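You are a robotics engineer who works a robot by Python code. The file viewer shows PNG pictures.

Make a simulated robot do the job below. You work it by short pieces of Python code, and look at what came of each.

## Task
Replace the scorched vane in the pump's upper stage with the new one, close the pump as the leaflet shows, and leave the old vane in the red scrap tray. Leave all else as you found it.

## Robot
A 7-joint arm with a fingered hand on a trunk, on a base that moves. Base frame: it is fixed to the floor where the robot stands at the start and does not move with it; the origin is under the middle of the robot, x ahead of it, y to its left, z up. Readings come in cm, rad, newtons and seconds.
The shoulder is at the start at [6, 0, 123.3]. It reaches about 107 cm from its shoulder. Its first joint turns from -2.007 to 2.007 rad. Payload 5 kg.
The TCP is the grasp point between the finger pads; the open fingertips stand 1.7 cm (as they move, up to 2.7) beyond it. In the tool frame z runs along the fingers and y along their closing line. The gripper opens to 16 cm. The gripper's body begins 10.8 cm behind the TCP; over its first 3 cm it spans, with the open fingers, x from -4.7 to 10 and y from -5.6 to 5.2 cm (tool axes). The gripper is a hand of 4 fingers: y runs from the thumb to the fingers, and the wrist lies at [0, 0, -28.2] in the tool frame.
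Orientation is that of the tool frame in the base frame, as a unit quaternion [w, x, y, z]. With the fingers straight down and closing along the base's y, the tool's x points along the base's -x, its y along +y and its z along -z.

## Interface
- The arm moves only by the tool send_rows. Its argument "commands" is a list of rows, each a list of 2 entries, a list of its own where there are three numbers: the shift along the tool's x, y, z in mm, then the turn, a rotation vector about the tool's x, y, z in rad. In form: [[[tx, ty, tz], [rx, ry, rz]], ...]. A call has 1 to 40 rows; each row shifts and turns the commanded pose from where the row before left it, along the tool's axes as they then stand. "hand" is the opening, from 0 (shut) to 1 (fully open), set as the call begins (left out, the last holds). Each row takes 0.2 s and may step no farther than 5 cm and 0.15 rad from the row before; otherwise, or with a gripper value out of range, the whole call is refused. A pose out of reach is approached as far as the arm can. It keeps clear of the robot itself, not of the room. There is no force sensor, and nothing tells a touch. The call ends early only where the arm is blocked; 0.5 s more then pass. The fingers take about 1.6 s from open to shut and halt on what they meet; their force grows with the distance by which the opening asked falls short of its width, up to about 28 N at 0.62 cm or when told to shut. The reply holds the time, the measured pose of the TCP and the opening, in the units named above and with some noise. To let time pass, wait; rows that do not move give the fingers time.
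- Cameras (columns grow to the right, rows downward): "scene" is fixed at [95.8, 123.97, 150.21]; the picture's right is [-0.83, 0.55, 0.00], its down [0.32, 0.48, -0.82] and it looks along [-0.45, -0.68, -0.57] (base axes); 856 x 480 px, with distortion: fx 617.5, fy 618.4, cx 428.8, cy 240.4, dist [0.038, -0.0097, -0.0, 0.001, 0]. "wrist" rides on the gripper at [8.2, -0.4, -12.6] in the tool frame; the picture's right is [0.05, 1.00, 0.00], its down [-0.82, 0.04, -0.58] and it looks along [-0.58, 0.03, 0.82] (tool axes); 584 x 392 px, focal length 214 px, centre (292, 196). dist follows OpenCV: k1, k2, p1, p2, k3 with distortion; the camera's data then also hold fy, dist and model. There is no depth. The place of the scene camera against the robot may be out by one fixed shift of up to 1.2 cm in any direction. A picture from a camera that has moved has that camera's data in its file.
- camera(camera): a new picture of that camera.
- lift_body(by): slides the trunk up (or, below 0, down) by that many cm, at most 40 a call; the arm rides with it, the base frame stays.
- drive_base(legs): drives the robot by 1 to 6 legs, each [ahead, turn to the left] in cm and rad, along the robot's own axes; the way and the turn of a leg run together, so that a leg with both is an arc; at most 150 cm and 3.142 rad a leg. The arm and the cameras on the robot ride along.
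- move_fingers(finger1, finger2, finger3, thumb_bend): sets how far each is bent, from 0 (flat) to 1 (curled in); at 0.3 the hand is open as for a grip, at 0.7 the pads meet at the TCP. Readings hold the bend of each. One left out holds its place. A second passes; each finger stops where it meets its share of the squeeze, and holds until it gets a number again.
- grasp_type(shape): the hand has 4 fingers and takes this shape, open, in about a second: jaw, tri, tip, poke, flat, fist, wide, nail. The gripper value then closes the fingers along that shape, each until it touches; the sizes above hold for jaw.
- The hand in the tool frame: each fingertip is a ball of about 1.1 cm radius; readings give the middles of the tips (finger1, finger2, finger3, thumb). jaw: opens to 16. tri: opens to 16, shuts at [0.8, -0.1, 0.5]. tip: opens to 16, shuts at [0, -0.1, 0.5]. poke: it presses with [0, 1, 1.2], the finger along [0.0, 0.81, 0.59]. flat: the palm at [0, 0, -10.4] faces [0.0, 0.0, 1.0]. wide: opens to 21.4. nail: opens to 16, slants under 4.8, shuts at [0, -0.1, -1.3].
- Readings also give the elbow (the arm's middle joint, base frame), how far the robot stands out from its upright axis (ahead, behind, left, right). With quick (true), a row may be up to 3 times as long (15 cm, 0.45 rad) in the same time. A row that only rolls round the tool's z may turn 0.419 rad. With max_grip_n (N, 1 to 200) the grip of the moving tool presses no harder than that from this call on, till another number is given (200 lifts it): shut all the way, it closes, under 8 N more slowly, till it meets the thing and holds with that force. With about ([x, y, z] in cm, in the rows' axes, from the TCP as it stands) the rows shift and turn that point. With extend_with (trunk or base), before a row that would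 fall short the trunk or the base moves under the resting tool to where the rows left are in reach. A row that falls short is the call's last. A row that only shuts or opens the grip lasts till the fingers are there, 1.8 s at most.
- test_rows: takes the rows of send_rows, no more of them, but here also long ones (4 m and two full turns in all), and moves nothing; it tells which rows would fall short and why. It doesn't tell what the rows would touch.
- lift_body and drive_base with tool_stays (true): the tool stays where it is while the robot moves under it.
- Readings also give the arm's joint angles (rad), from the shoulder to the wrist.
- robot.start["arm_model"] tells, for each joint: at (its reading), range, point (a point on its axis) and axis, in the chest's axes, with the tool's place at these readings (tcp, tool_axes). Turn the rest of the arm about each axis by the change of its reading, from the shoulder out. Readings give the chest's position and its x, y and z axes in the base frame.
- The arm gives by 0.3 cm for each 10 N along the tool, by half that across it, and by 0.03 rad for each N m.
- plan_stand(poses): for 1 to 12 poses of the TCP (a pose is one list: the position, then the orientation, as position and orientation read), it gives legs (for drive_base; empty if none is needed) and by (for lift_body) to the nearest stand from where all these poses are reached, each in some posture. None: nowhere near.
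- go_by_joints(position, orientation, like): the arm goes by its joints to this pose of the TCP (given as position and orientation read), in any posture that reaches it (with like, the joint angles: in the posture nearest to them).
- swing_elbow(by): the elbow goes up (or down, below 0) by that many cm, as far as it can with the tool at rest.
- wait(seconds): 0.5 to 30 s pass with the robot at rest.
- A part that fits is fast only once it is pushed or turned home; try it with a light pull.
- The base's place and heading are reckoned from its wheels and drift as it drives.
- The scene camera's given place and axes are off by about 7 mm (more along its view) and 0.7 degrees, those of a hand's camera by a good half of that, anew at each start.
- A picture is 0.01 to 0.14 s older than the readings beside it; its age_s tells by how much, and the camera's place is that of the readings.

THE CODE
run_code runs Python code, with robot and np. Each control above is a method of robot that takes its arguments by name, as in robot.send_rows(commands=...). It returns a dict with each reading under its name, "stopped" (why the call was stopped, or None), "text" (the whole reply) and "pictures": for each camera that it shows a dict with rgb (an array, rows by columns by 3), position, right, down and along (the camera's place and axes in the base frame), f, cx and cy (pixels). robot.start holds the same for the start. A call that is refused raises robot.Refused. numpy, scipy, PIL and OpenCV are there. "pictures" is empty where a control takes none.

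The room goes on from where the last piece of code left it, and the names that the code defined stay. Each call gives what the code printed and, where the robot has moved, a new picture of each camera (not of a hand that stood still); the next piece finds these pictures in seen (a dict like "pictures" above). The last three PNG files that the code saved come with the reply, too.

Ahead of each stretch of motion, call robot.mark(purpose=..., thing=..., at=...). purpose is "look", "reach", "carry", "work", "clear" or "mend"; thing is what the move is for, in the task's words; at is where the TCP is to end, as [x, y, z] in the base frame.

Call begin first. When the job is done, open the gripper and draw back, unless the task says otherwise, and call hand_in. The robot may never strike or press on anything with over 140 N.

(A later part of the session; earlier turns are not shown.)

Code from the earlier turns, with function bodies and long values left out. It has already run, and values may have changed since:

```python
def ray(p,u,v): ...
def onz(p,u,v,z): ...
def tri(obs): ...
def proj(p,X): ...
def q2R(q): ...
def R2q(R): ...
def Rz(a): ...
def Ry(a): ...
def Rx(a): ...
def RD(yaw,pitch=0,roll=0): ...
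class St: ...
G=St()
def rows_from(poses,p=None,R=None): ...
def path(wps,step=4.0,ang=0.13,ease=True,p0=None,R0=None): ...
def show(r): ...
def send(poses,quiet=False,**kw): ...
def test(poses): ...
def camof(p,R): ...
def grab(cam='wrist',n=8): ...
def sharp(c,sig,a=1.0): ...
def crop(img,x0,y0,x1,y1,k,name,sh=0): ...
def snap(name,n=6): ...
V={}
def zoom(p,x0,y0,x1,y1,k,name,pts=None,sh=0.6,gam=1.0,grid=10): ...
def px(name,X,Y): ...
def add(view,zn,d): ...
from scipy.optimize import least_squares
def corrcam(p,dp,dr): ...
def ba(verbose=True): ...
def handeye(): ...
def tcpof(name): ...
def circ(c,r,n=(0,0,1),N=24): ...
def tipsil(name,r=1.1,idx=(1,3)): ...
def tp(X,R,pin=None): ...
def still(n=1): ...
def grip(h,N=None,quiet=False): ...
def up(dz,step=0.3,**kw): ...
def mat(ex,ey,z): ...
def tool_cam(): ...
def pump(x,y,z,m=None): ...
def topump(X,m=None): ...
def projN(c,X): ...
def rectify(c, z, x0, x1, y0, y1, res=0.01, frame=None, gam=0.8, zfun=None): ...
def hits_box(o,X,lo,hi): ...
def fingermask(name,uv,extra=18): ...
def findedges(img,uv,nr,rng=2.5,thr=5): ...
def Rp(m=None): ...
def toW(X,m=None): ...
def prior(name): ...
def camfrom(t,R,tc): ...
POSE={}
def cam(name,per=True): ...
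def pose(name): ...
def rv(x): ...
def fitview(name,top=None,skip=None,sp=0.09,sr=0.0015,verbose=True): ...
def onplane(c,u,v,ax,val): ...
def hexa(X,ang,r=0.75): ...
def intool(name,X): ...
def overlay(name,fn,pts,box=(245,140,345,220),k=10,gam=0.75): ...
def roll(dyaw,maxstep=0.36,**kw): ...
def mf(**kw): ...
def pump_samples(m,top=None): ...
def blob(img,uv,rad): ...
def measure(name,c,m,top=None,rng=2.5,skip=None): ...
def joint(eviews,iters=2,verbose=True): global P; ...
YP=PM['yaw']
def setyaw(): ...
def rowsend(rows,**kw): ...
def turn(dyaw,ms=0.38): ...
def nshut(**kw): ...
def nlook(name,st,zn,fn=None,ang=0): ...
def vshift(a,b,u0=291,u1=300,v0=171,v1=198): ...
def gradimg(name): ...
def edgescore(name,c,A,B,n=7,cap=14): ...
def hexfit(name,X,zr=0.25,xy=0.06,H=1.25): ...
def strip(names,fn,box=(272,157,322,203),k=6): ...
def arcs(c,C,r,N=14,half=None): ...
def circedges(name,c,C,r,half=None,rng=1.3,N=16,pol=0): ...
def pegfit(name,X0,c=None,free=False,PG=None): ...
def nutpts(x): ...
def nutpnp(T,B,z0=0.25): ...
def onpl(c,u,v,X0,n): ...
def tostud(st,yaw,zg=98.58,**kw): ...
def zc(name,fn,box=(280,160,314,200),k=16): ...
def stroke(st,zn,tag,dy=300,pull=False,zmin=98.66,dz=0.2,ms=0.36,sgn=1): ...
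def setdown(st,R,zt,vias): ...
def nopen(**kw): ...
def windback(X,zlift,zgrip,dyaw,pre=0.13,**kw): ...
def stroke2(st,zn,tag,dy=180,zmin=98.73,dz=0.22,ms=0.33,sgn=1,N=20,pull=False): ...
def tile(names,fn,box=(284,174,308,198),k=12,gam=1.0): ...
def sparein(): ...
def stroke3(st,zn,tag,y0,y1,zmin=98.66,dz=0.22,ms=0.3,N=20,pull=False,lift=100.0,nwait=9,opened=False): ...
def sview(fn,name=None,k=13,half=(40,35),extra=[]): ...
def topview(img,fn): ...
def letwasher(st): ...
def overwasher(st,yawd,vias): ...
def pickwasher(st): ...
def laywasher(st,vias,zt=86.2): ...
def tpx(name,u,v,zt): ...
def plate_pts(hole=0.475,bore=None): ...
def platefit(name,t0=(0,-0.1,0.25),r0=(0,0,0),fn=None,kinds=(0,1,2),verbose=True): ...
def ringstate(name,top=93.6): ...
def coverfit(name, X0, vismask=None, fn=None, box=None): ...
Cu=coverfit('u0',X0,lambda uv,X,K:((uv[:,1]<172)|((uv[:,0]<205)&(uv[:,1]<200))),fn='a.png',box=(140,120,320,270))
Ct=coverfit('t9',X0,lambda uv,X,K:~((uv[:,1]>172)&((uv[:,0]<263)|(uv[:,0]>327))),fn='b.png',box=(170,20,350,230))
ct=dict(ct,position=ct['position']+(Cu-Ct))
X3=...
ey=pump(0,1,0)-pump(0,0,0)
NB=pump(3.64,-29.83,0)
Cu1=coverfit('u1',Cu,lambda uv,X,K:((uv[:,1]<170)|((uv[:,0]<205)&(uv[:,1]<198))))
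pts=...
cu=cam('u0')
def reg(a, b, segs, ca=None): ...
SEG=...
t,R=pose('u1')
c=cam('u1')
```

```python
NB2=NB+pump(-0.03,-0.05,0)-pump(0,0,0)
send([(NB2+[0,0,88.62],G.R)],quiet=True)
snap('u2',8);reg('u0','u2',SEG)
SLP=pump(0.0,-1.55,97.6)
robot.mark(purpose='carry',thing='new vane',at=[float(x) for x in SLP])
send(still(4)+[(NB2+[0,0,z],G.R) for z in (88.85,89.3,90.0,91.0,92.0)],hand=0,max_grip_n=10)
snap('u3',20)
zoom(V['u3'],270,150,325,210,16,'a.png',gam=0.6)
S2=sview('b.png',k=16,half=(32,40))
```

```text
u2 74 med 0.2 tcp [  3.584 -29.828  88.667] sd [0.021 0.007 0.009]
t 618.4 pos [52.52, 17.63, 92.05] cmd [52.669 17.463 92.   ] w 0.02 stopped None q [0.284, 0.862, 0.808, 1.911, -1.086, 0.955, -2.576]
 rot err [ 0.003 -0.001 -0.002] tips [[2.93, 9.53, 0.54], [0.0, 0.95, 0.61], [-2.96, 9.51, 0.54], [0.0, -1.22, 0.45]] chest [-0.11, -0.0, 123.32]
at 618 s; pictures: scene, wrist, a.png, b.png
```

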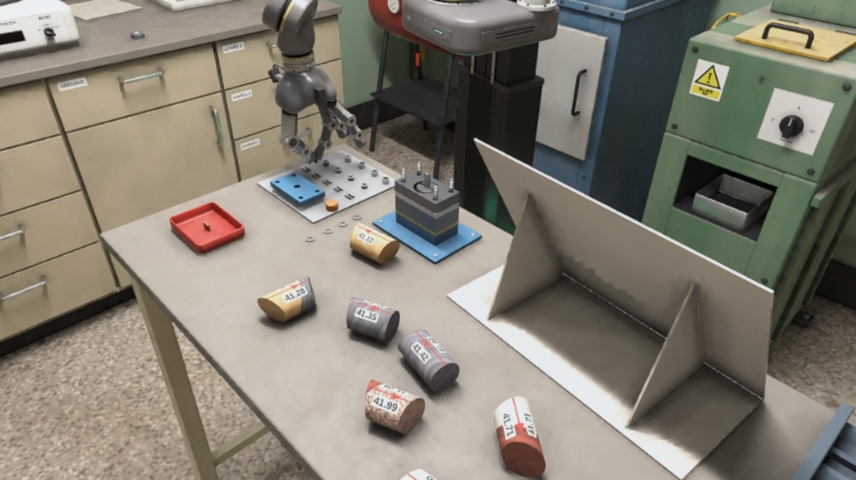

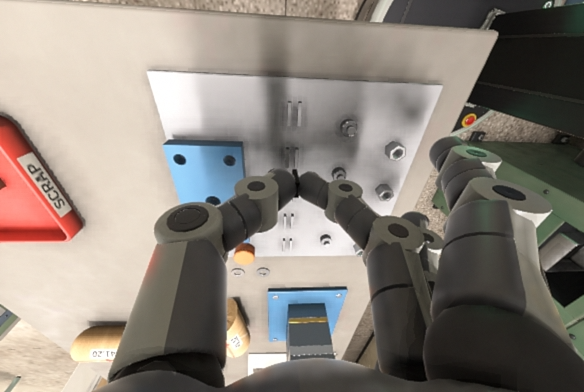

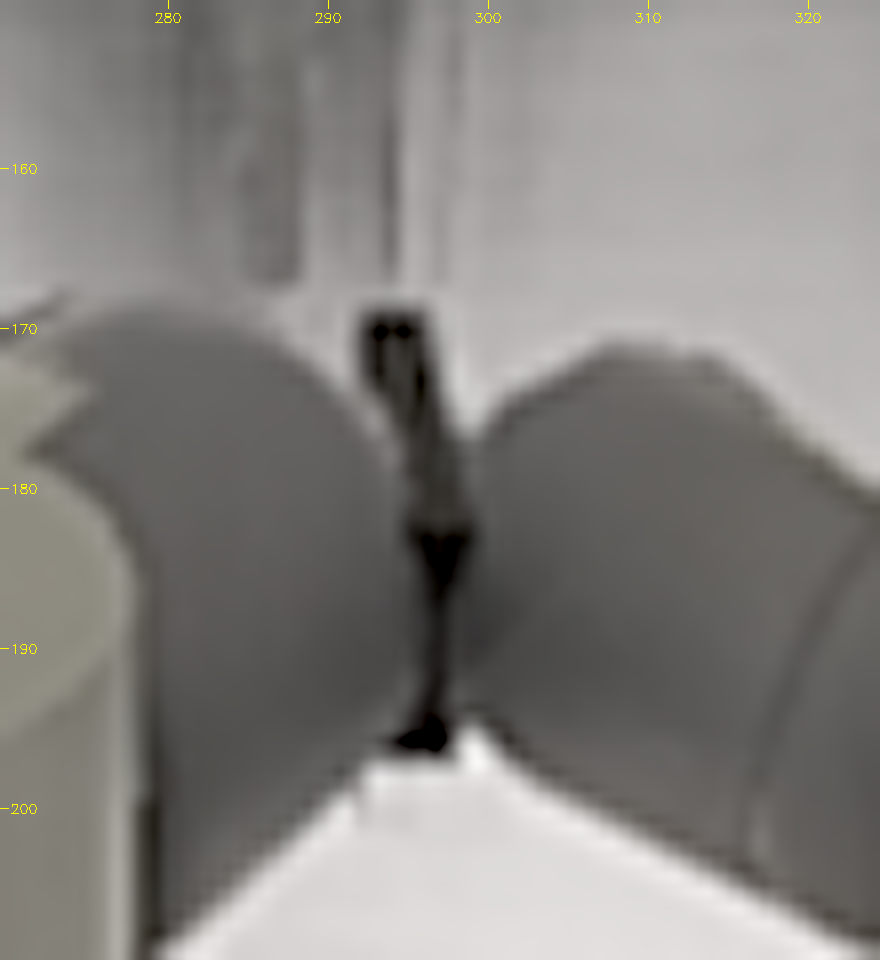

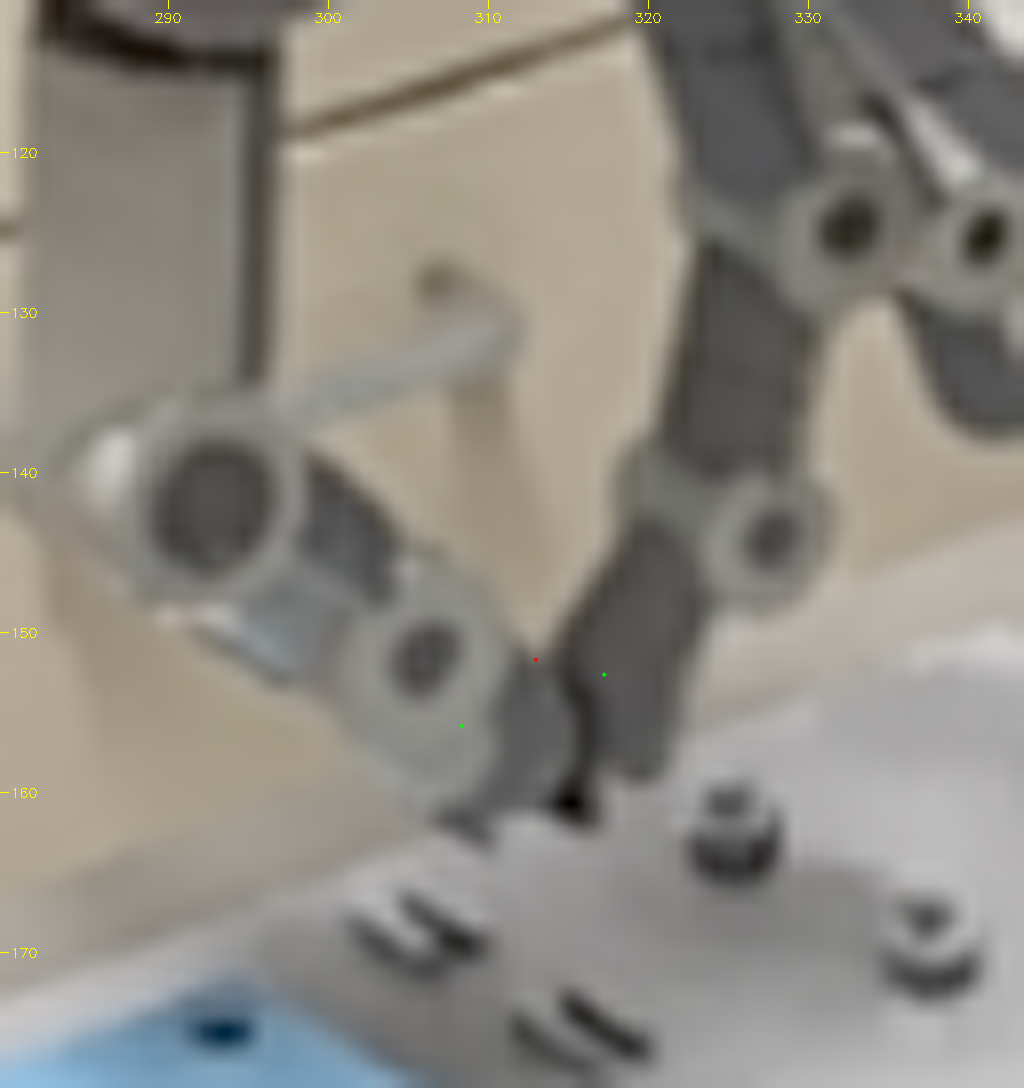

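```python
tc=tool_cam()
g=V['u3']['rgbf'].mean(2)
np.set_printoptions(linewidth=200)
for v in list(range(166,174))+[180,181,182,183,184,194,195,196,197,198]: print(v,g[v,288:304].round().astype(int))
t,R=pose('u2')
for nm,X in dict(foot=pump(3.575,-30.306,86.42),topn=pump(3.6,-30.305,88.39),topf=pump(3.6,-29.05,88.39)).items():
    x=R.T@(X-t);print(nm,x,proj(tc,x))
print(onz(tc,294.1,168.8,2.24),onz(tc,297,182.2,0.27),onz(tc,295.8,196.8,0.27))
```

```text
166 [ 75 108 113 108 106 100  91 126 128 119 132 137 134 135 136 138]
167 [ 88 114 117 115 110 107 103 129 129 124 135 138 136 137 137 140]
168 [118 123 122 122 115 109 109 122 124 138 142 140 139 140 141 143]
169 [126 122 123 123  89  58  53  60  82 131 147 146 144 144 146 147]
170 [124 122 124 122  64  18  16  17  54 119 147 147 146 145 148 148]
171 [112 125 130 118  56  17  21  19  42 103 146 150 147 148 151 152]
172 [ 77 101 126 122  59  18  22  21  31  91 153 155 149 151 154 153]
173 [ 58  69  97 114  64  21  21  22  19  79 156 159 153 151 149 125]
180 [50 50 49 48 48 49 49 36 21 18 24 41 43 44 45 46]
181 [49 49 48 47 46 46 45 31 20 18 21 32 41 42 43 44]
182 [48 48 47 45 44 44 41 22 15 17 16 22 38 40 41 42]
183 [48 47 46 44 43 42 38 16  5  5  4 13 33 37 39 40]
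184 [47 46 44 43 41 39 36 23  5  2  3 15 31 35 36 38]
194 [37 37 37 37 38 42 42 27  9 13 31 38 34 35 37 39]
195 [39 38 39 41 44 48 44 19  7  6 45 88 53 35 41 43]
196 [ 41  42  44  47  50  51  31  10   6   8  90 173 120  54  42  47]
197 [ 44  47  50  52  65  93  86  79  86  85 125 206 186 116  67  53]
198 [ 48  52  55  61 103 171 174 167 177 178 182 202 197 176 134  87]
foot [ 0.49  -0.125  2.241] [294.837 167.883]
topn [ 0.478 -0.031  0.273] [296.469 181.504]
topf [-0.776 -0.035  0.28 ] [295.358 196.515]
[ 0.41  -0.176  2.24 ] [0.427 0.008 0.27 ] [-0.793 -0.002  0.27 ]
at 618 s; pictures: none, as the robot has not moved
```

```python
S6=grab('scene',40);cs=cam('S');t,R=pose('u3')
ft=np.array(G.last['fingertips'])
P=lambda x:proj(cs,t+R@np.array(x))
pts=[tuple(P([x,y,2.24]))+((255,0,0),) for x in(0.42,-0.87) for y in(-0.36,0.0)]+[tuple(P([x,y,0.27]))+((255,128,0),) for x in(0.42,-0.87) for y in(-0.18,0.18)]
pts+=[tuple(P(ft[1]+[x,0,1.43]))+((0,255,0),) for x in(-.5,.5)]+[tuple(P(ft[3]+[x,0,1.5]))+((0,255,255),) for x in(-.6,.6)]
# ball outlines
r_=cs['right'];d_=cs['down']
for i,rr in((1,1.1),(3,1.3)):
    for a in np.linspace(0,2*np.pi,24,endpoint=False): pts.append(tuple(proj(cs,t+R@ft[i]+rr*(np.cos(a)*r_+np.sin(a)*d_)))+((255,255,0),))
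zoom(S6,298,142,332,168,30,'a.png',pts,gam=0.7)
```

```text
at 618 s; pictures: a.png
```

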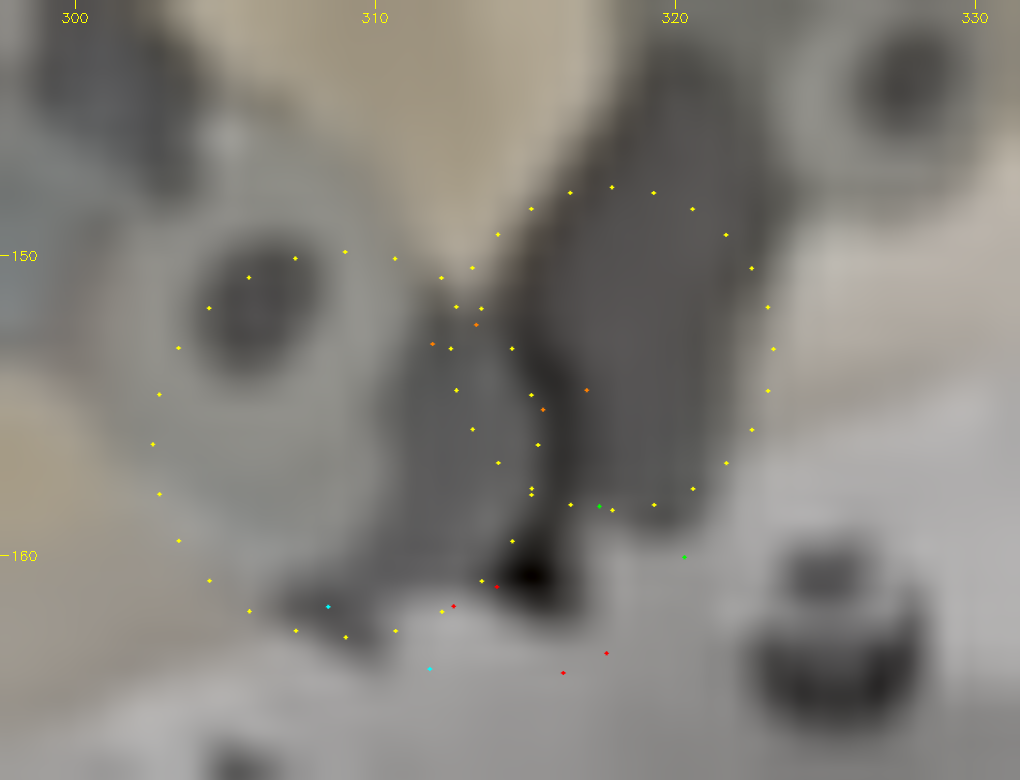

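```python
RV2=RD(YP+np.pi/2)@Rx(np.radians(-5.2))
VB=np.array([-0.21,-0.18,2.24])
T=pump(0.02,-1.53,96.2)-RV2@VB-np.array([0,0.05,0.1])
print(topump(T))
ps=path([(pump(3.2,-27,96),None),(pump(1.2,-12,101.3),RV2),(T+[0.2,-1.2,2.9],RV2),(T+[0,0,1.3],RV2),(T,RV2)],step=3.0)
test(ps)
send(ps)
snap('u4',20);fitview('u4',top=95.62)
zoom(V['u4'],265,135,330,210,14,'a.png',gam=0.6)
S2=sview('b.png','u4',k=16,half=(32,40))
```

```text
[ 0.035 -1.789 98.347]
12 every row is in reach
fingertips at the last pose, as now bent (base frame): [[35.3, 39.9, 98.8], [43.1, 44.3, 98.0], [34.3, 45.8, 98.8], [45.3, 44.7, 98.0]]
t 621.2 pos [44.06, 44.53, 98.35] cmd [44.228 44.493 98.347] w 0.02 stopped None q [-0.258, 0.925, 0.871, 1.576, -1.045, 1.246, -2.347]
 rot err [ 0.001 -0.001 -0.001] tips [[2.93, 9.53, 0.54], [0.0, 0.95, 0.61], [-2.96, 9.51, 0.54], [0.0, -1.22, 0.45]] chest [-0.13, 0.02, 123.34]
u4 n 118 med 0.17 tcp(pump) [-0.126 -1.699 98.346] -cmd [-0.175  0.061 -0.001] -prior [-0.019  0.062 -0.   ] sd [0.027 0.027 0.043]
at 621 s; pictures: scene, wrist, a.png, b.png
```

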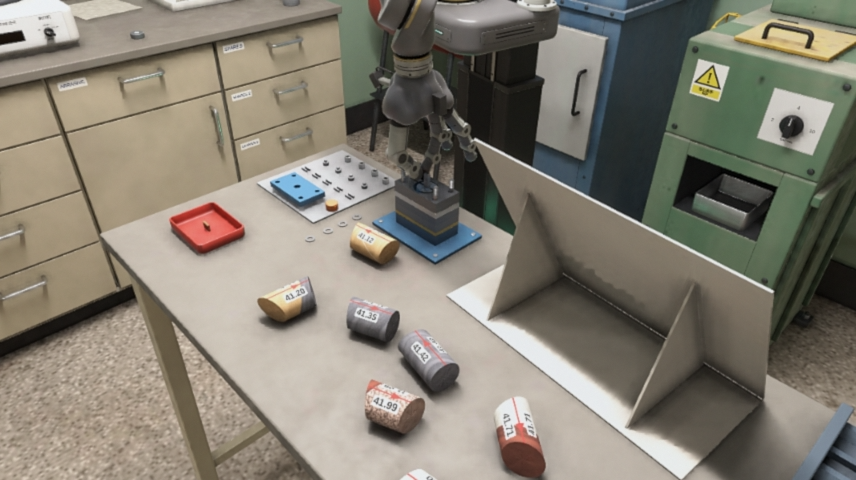

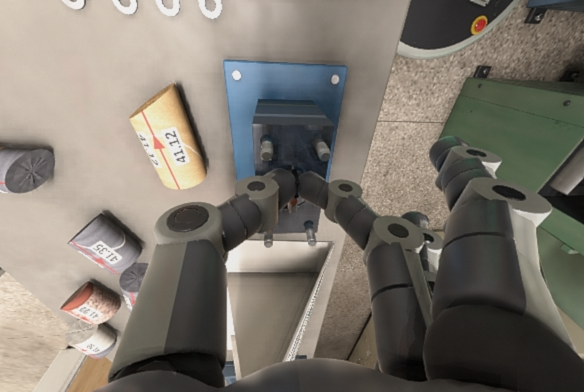

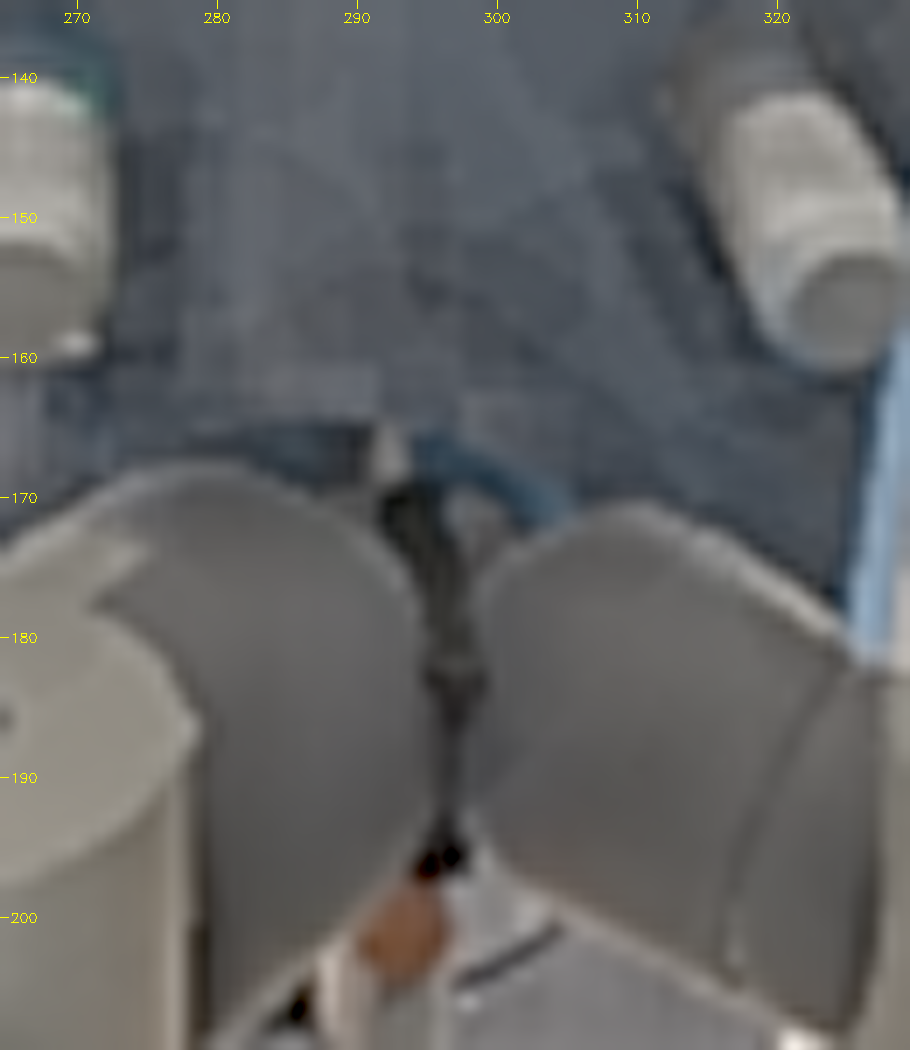

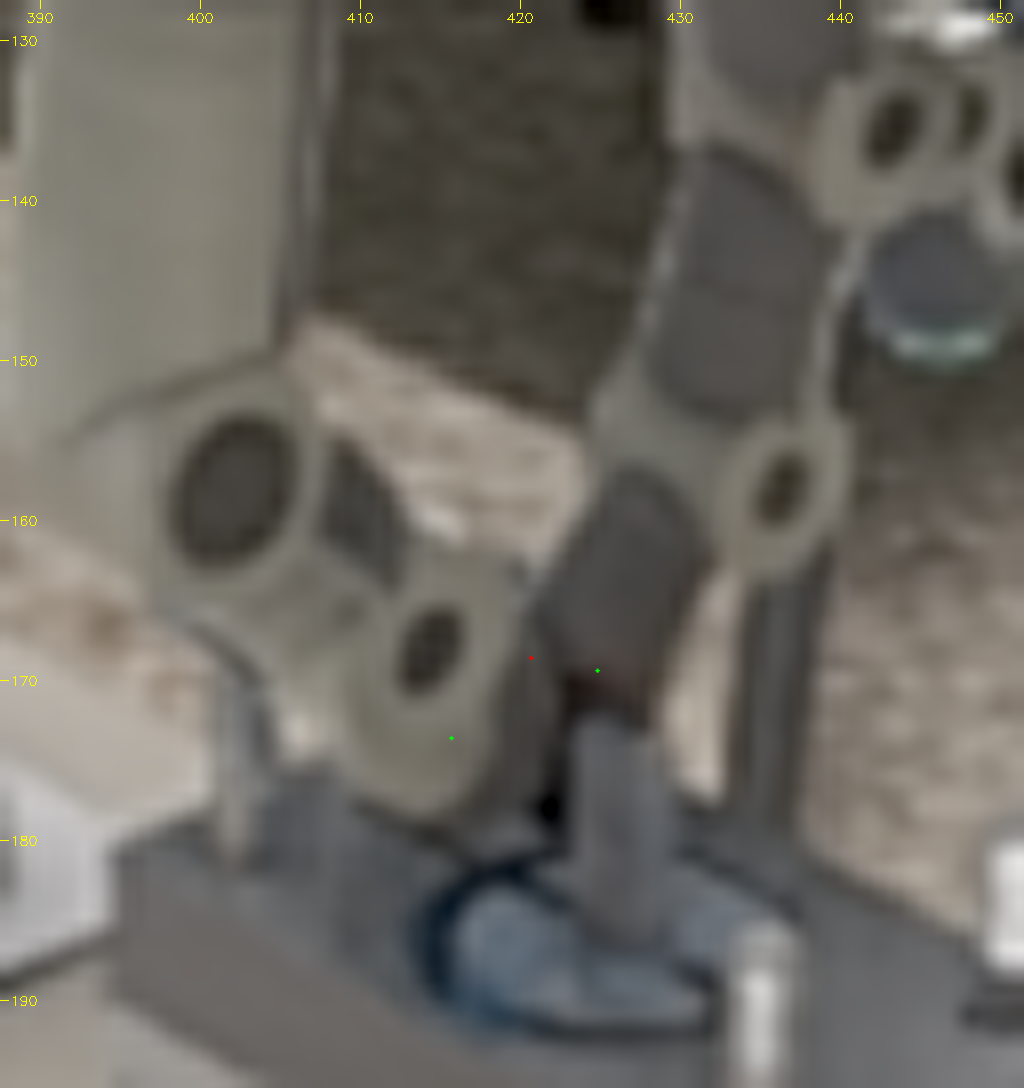

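```python
def slotlook(name,fn,vb=None,box=(272,155,316,190),k=24,lo=10,hi=110):
    c=cam(name);t,R=pose(name)
    a=np.linspace(-np.pi*0.85,-np.pi*0.15,30)
    pts=[tuple(proj(c,pump(0.23+2.17*np.cos(x),-0.08+2.17*np.sin(x),95.62)))+((255,0,0),) for x in a]
    pts+=[tuple(proj(c,pump(0.0+1.78*np.cos(x),1.78*np.sin(x),95.6)))+((0,255,0),) for x in a]
    pts+=[tuple(proj(c,pump(0.02+s*0.24,y,95.6)))+((0,255,255),) for s in(-1,1) for y in np.linspace(-1.76,-0.78,6)]
    im=dict(rgbf=(V[name]['rgbf']-lo)*255/(hi-lo))
    zoom(im,*box,k,fn,pts,gam=0.9,sh=0.4,grid=5)
    vb=VB if vb is None else vb
    print('vane bottom centre',topump(t+R@vb),'near corner',topump(t+R@(vb+[0.64,0,0])))
slotlook('u4','a.png')
g=V['u4']['rgbf'].mean(2)
for v in range(162,175): print(v,g[v,285:303].round().astype(int))
```

```text
vane bottom centre [-0.142 -1.494 96.099] near corner [-0.143 -2.134 96.1  ]
162 [57 55 56 58 57 56 55 45 44 45 43 44 45 44 42 42 42 38]
163 [53 52 53 56 56 55 53 43 41 42 42 42 45 52 51 49 48 45]
164 [48 46 44 48 48 52 50 45 43 43 43 41 41 52 50 47 46 45]
165 [33 32 28 27 26 27 33 53 51 46 43 38 42 51 49 44 43 44]
166 [31 30 26 22 21 19 32 60 55 36 31 30 37 47 49 46 43 42]
167 [29 29 27 22 21 22 39 64 61 35 27 29 31 34 38 43 43 41]
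168 [23 23 23 21 20 22 39 61 59 34 25 27 26 27 28 31 38 41]
169 [31 28 22 23 24 26 35 40 30 17 15 19 26 28 23 24 31 36]
170 [48 46 34 35 36 36 33 18 10 10 11 18 37 40 33 26 26 32]
171 [45 46 48 46 41 37 31 13 10 12 11 22 46 47 46 39 28 31]
172 [46 46 46 47 50 46 35 16 13 14 13 18 38 44 41 38 30 28]
173 [48 48 48 48 50 56 52 29 14 14 14 13 25 42 38 38 40 40]
174 [50 50 50 50 51 56 60 51 28 14 15 14 19 35 35 42 55 56]
at 621 s; pictures: a.png
```

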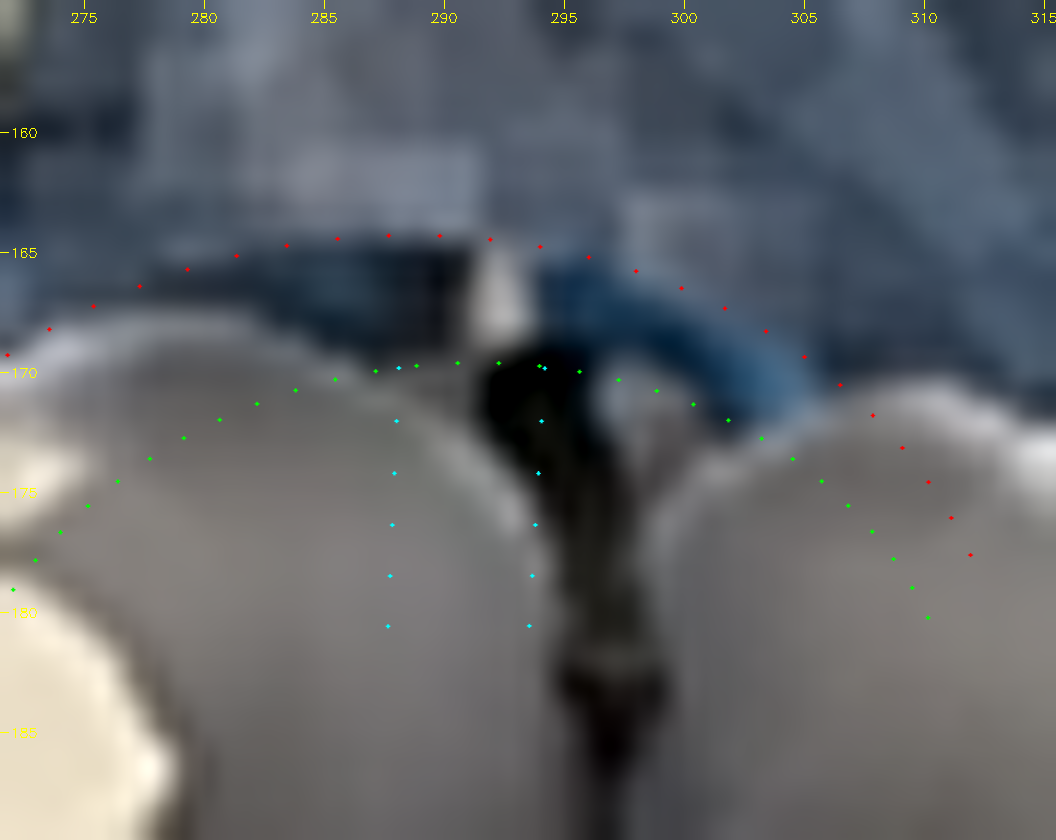

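```python
def mv(dx,dy,dz,n=2,**kw):
    d=pump(dx,dy,dz)-pump(0,0,0);p0=G.p.copy()
    return send([(p0+d*(i+1)/n,G.R) for i in range(n)],**kw)
mv(0.14,-0.02,-0.3)
snap('u5',20);fitview('u5',top=95.62)
slotlook('u5','a.png')
g=V['u5']['rgbf'].mean(2)
for v in range(164,175): print(v,g[v,285:303].round().astype(int))
```

```text
t 621.9 pos [44.34, 44.48, 98.27] cmd [44.369 44.498 98.047] w 0.02 stopped None q [-0.258, 0.93, 0.867, 1.574, -1.047, 1.243, -2.349]
 rot err [ 0.001 -0.001 -0.001] tips [[2.93, 9.53, 0.54], [0.0, 0.95, 0.61], [-2.96, 9.51, 0.54], [0.0, -1.22, 0.45]] chest [-0.13, 0.01, 123.34]
u5 n 118 med 0.16 tcp(pump) [ 0.006 -1.791 98.162] -cmd [-0.17  -0.012  0.115] -prior [-0.07   0.06  -0.041] sd [0.019 0.026 0.044]
vane bottom centre [-0.011 -1.584 95.914] near corner [-0.012 -2.224 95.915]
164 [46 49 51 51 51 54 56 53 53 49 45 44 42 44 44 43 41 42]
165 [45 49 50 50 49 51 53 53 52 48 43 42 39 41 41 39 38 41]
166 [46 48 50 48 48 49 49 50 51 50 44 43 41 42 43 39 36 37]
167 [41 36 35 30 28 28 27 31 46 62 49 41 41 42 42 38 34 34]
168 [28 28 27 25 24 21 20 24 46 63 47 30 30 30 30 33 35 32]
169 [33 29 22 22 23 23 21 16 22 29 22 17 24 25 25 32 39 36]
170 [48 45 32 26 21 21 19  9  8 10 10 12 21 23 24 27 33 36]
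171 [46 46 47 43 31 26 22 10 10 11 11 13 22 27 26 26 29 34]
172 [46 46 46 46 49 49 39 17 12 14 13 16 31 42 37 29 27 31]
173 [48 48 48 48 49 58 55 31 13 13 13 13 21 36 37 33 36 41]
174 [50 50 50 50 50 55 61 52 29 14 14 13 16 24 28 36 52 55]
at 622 s; pictures: scene, wrist, a.png
```

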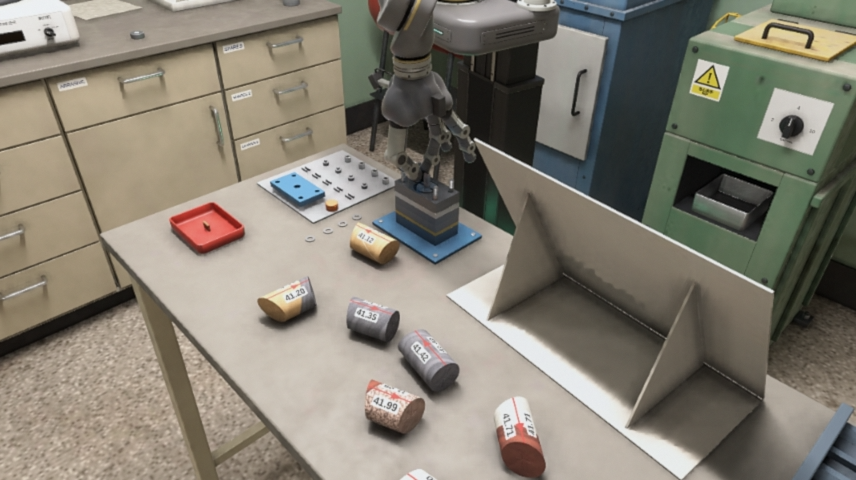

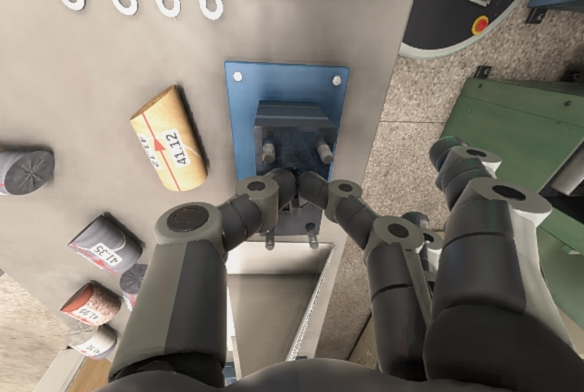

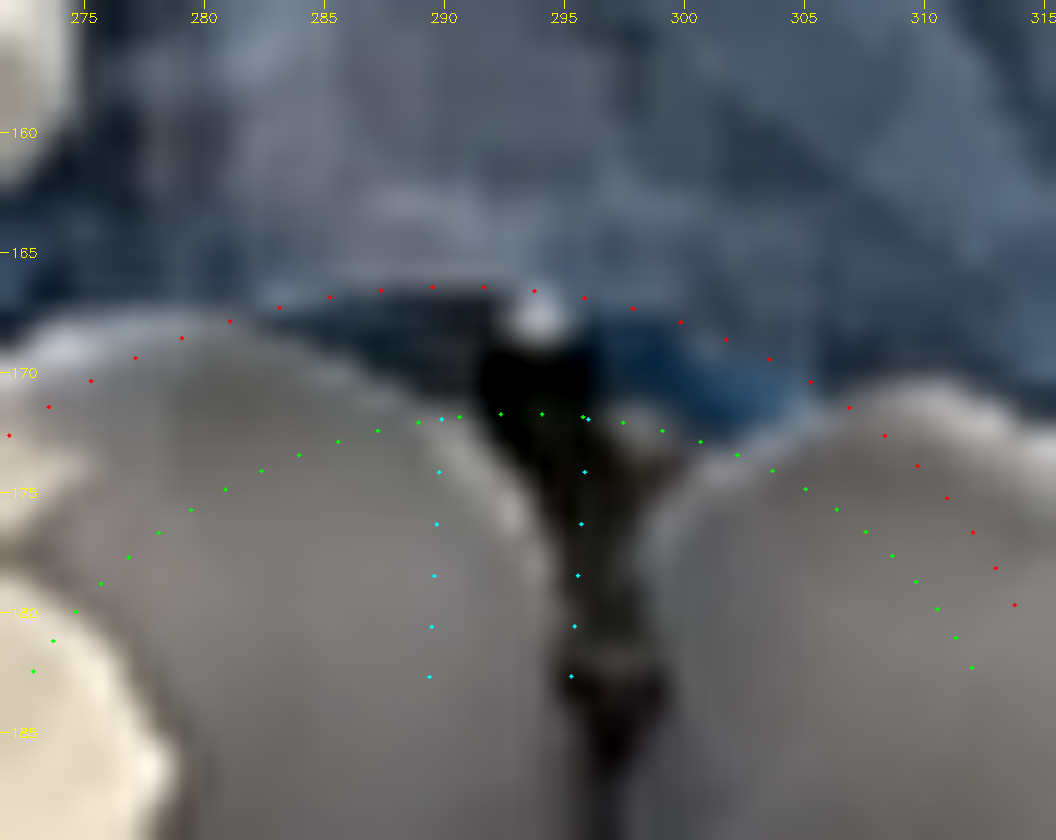

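```python
mv(0.04,0.05,-0.28)
snap('u6',20);fitview('u6',top=95.62)
slotlook('u6','a.png')
g=V['u6']['rgbf'].mean(2)
for v in range(164,175): print(v,g[v,285:303].round().astype(int))
```

```text
t 622.6 pos [44.21, 44.51, 97.95] cmd [44.4   44.554 97.767] w 0.02 stopped None q [-0.258, 0.934, 0.866, 1.573, -1.049, 1.241, -2.349]
 rot err [ 0.001 -0.001 -0.001] tips [[2.93, 9.53, 0.54], [0.0, 0.95, 0.61], [-2.96, 9.51, 0.54], [0.0, -1.22, 0.45]] chest [-0.12, 0.01, 123.34]
u6 n 118 med 0.16 tcp(pump) [ 0.094 -1.82  97.919] -cmd [-0.109 -0.082  0.152] -prior [-0.011  0.022 -0.06 ] sd [0.019 0.024 0.043]
vane bottom centre [ 0.076 -1.613 95.672] near corner [ 0.076 -2.253 95.673]
164 [50 52 54 55 53 50 48 44 46 44 39 39 41 44 45 44 39 35]
165 [48 52 54 54 53 51 50 43 44 43 40 40 43 44 44 44 40 34]
166 [51 54 57 57 57 54 50 48 49 46 43 44 45 43 42 41 38 36]
167 [53 59 62 62 61 57 53 53 54 50 46 46 44 42 42 40 38 37]
168 [51 57 61 58 53 50 48 49 53 50 46 44 44 40 41 39 37 35]
169 [37 34 31 28 26 27 28 24 23 22 20 27 37 36 38 39 38 36]
170 [45 41 27 20 16 19 22  9  5  6  6 12 25 28 28 34 39 39]
171 [43 45 46 39 27 21 22 10  8  9  8 10 20 25 25 28 33 38]
172 [43 44 47 47 46 37 28 13  9 10 10 10 18 25 24 24 26 31]
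173 [45 46 46 46 49 52 46 27 10  9 10  8 19 39 37 33 32 37]
174 [48 48 47 47 47 50 53 44 23 11 10  9 25 55 60 56 54 51]
at 623 s; pictures: scene, wrist, a.png
```

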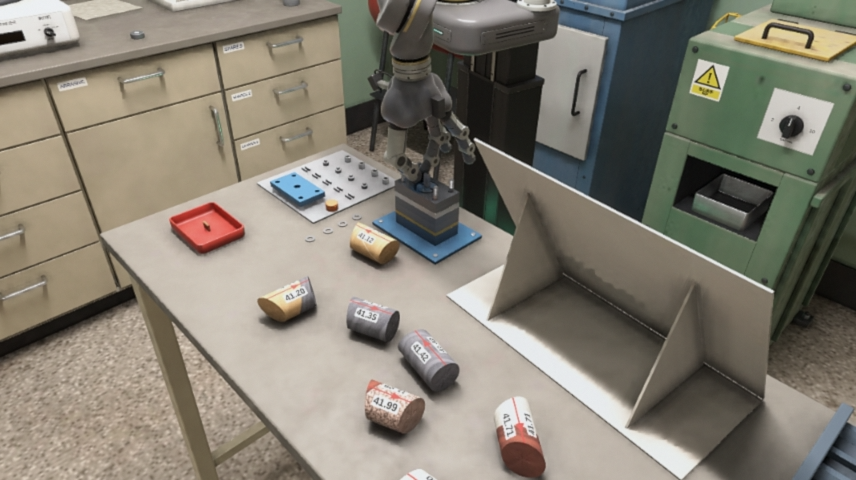

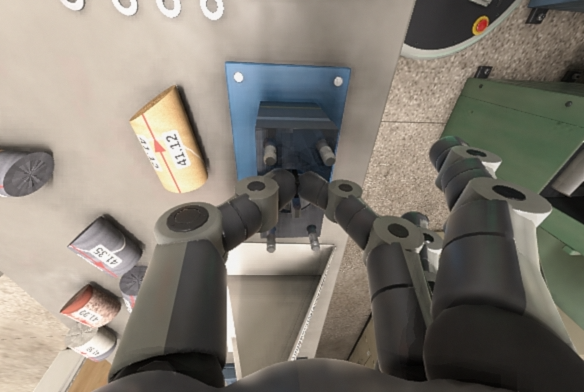

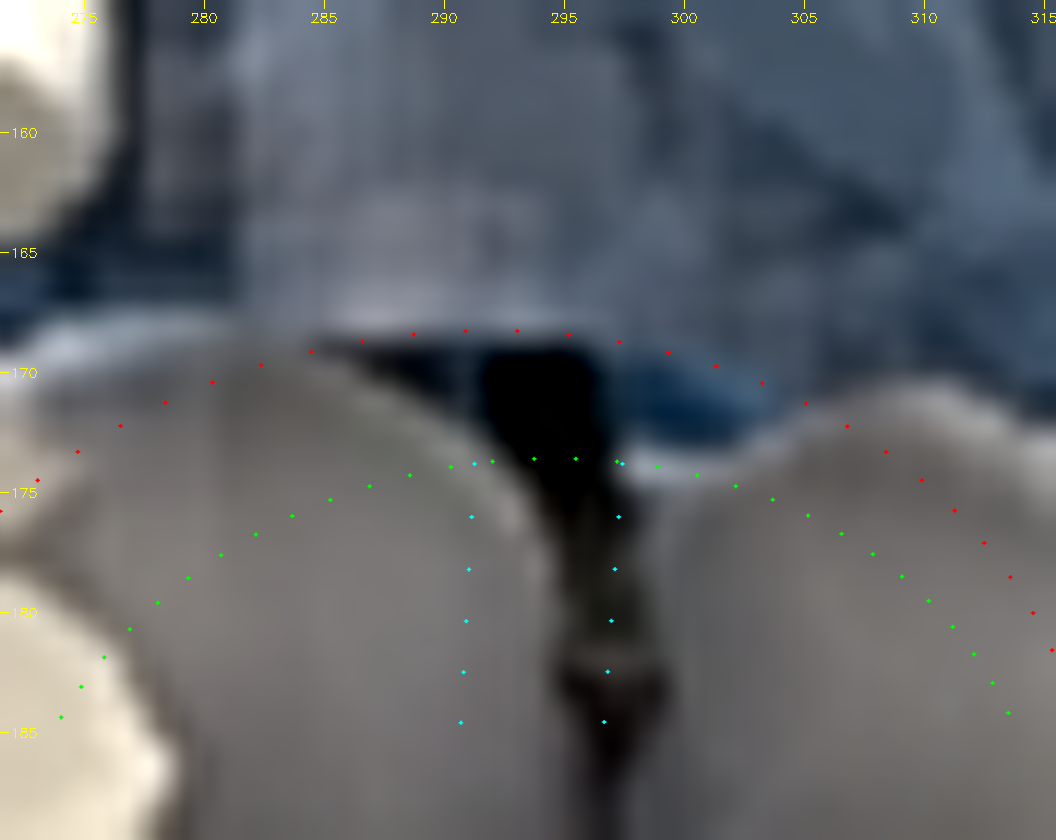

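```python
mv(-0.03,0.10,0.0,n=1)
snap('u7',20);fitview('u7',top=95.62)
slotlook('u7','a.png')
g=V['u7']['rgbf'].mean(2)
for v in range(164,175): print(v,g[v,285:303].round().astype(int))
```

```text
t 623.2 pos [44.3, 44.61, 97.83] cmd [44.353 44.647 97.767] w 0.02 stopped None q [-0.26, 0.934, 0.866, 1.573, -1.049, 1.239, -2.346]
 rot err [ 0.003 -0.002 -0.001] tips [[2.93, 9.53, 0.54], [0.0, 0.95, 0.61], [-2.96, 9.51, 0.54], [0.0, -1.22, 0.45]] chest [-0.12, 0.01, 123.34]
u7 n 120 med 0.18 tcp(pump) [ 0.044 -1.743 97.903] -cmd [-0.125 -0.107  0.135] -prior [-0.131  0.029 -0.009] sd [0.027 0.025 0.04 ]
vane bottom centre [ 0.027 -1.535 95.655] near corner [ 0.027 -2.175 95.656]
164 [46 51 54 55 53 52 48 44 46 43 39 42 44 44 45 45 42 35]
165 [49 51 54 53 53 51 49 46 46 44 41 45 46 45 44 43 40 37]
166 [53 55 58 58 57 54 50 49 49 44 39 46 48 46 43 41 37 36]
167 [54 56 59 58 56 52 48 47 49 48 46 47 47 46 44 42 39 37]
168 [46 39 33 29 28 29 28 27 36 57 60 45 42 42 42 41 39 36]
169 [30 25 17 15 17 21 21 13 14 27 29 22 28 30 31 33 36 37]
170 [41 38 26 21 18 20 20  8  6  6  6 10 22 25 25 27 32 38]
171 [40 40 41 36 26 21 20  8  7  8  8 11 20 23 24 26 29 32]
172 [41 42 41 42 43 36 28 13  9 10  9 10 18 32 30 26 26 29]
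173 [44 44 44 45 47 51 47 27 10  9 10  8 23 50 49 39 36 36]
174 [47 47 46 47 47 49 52 42 22 10 10  9 17 40 48 48 53 51]
at 623 s; pictures: scene, wrist, a.png
```

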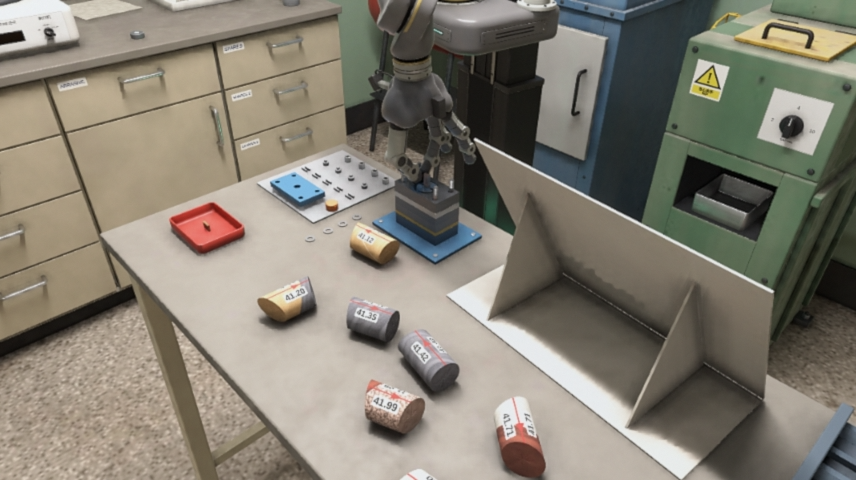

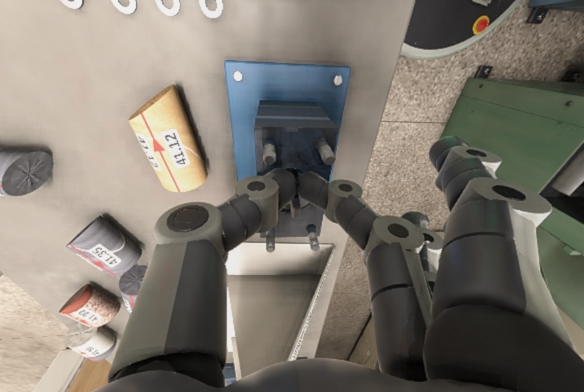

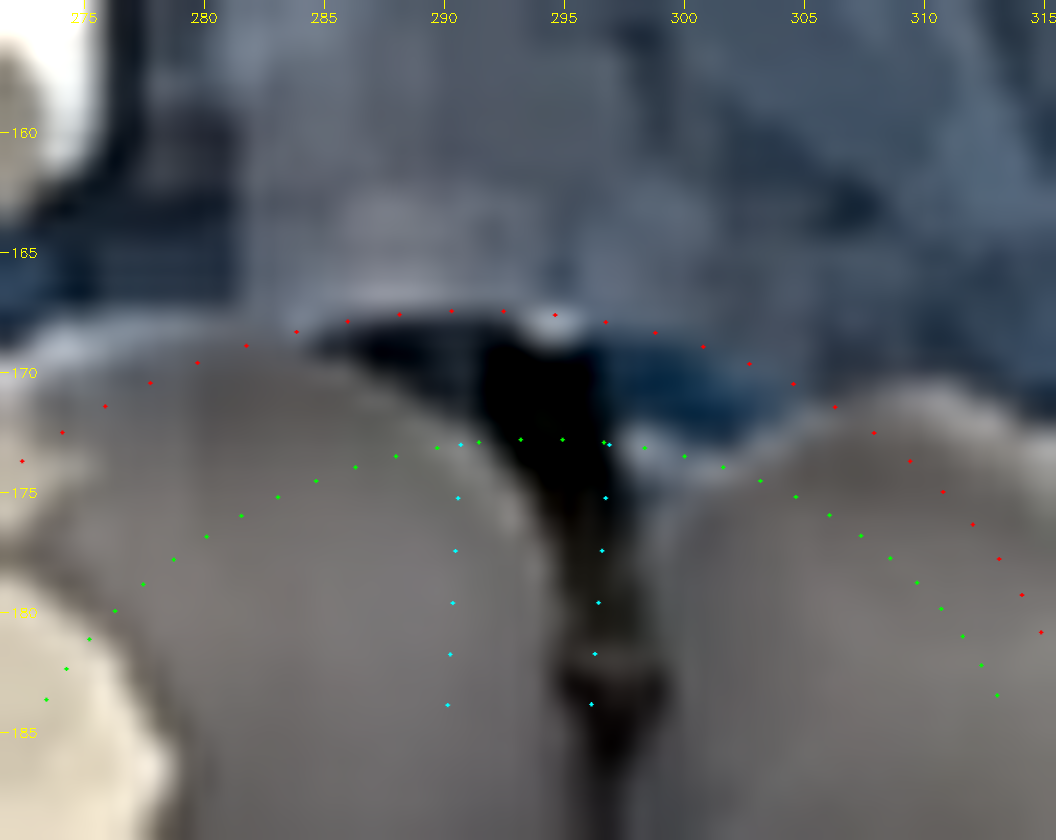

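```python
mv(0,0,-0.3,n=3)
snap('u8',20);fitview('u8',top=95.62)
slotlook('u8','a.png',box=(272,160,316,200),k=22)
g=V['u8']['rgbf'].mean(2)
for v in list(range(166,175))+[181,182,183,184]: print(v,g[v,285:303].round().astype(int))
S2=sview('b.png','u8',k=16,half=(32,40))
```

```text
t 624.3 pos [44.26, 44.63, 97.61] cmd [44.353 44.647 97.467] w 0.02 stopped None q [-0.264, 0.941, 0.862, 1.571, -1.051, 1.236, -2.344]
 rot err [ 0.001 -0.001 -0.001] tips [[2.93, 9.53, 0.54], [0.0, 0.95, 0.61], [-2.96, 9.51, 0.54], [0.0, -1.22, 0.45]] chest [-0.12, 0.01, 123.34]
u8 n 117 med 0.18 tcp(pump) [ 0.08  -1.658 97.58 ] -cmd [-0.104 -0.017  0.113] -prior [-0.015  0.06  -0.075] sd [0.022 0.025 0.044]
vane bottom centre [ 0.064 -1.45  95.333] near corner [ 0.064 -2.09  95.334]
166 [48 54 56 56 55 53 49 46 47 44 41 42 42 43 41 40 38 37]
167 [50 58 61 61 60 56 52 51 52 49 44 42 41 41 40 38 37 37]
168 [48 57 61 60 57 52 46 47 51 49 43 41 41 40 40 37 37 36]
169 [42 40 33 31 29 27 26 22 21 20 18 26 38 38 41 37 38 37]
170 [40 37 25 19 17 18 19  7  4  4  5 10 24 27 29 30 35 38]
171 [38 40 40 35 26 20 18 10  7  7  7  9 18 23 25 26 29 33]
172 [39 41 42 42 42 34 25 16 10  9  8  9 16 22 22 22 24 29]
173 [41 42 43 43 46 48 43 29 12  8  9  7 15 32 35 32 27 32]
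174 [44 45 45 45 45 48 51 45 23  9  9  8 24 56 63 57 44 43]
181 [52 53 53 53 53 52 51 49 47 42 28 19 18 21 32 40 42 43]
182 [52 53 53 53 53 52 51 48 46 39 24 22 24 24 28 40 42 44]
183 [52 53 53 53 52 51 50 48 46 40 21 16 21 20 23 39 42 43]
184 [51 52 52 52 51 50 49 47 45 41 28 17 16 18 24 37 42 44]
at 624 s; pictures: scene, wrist, a.png, b.png
```

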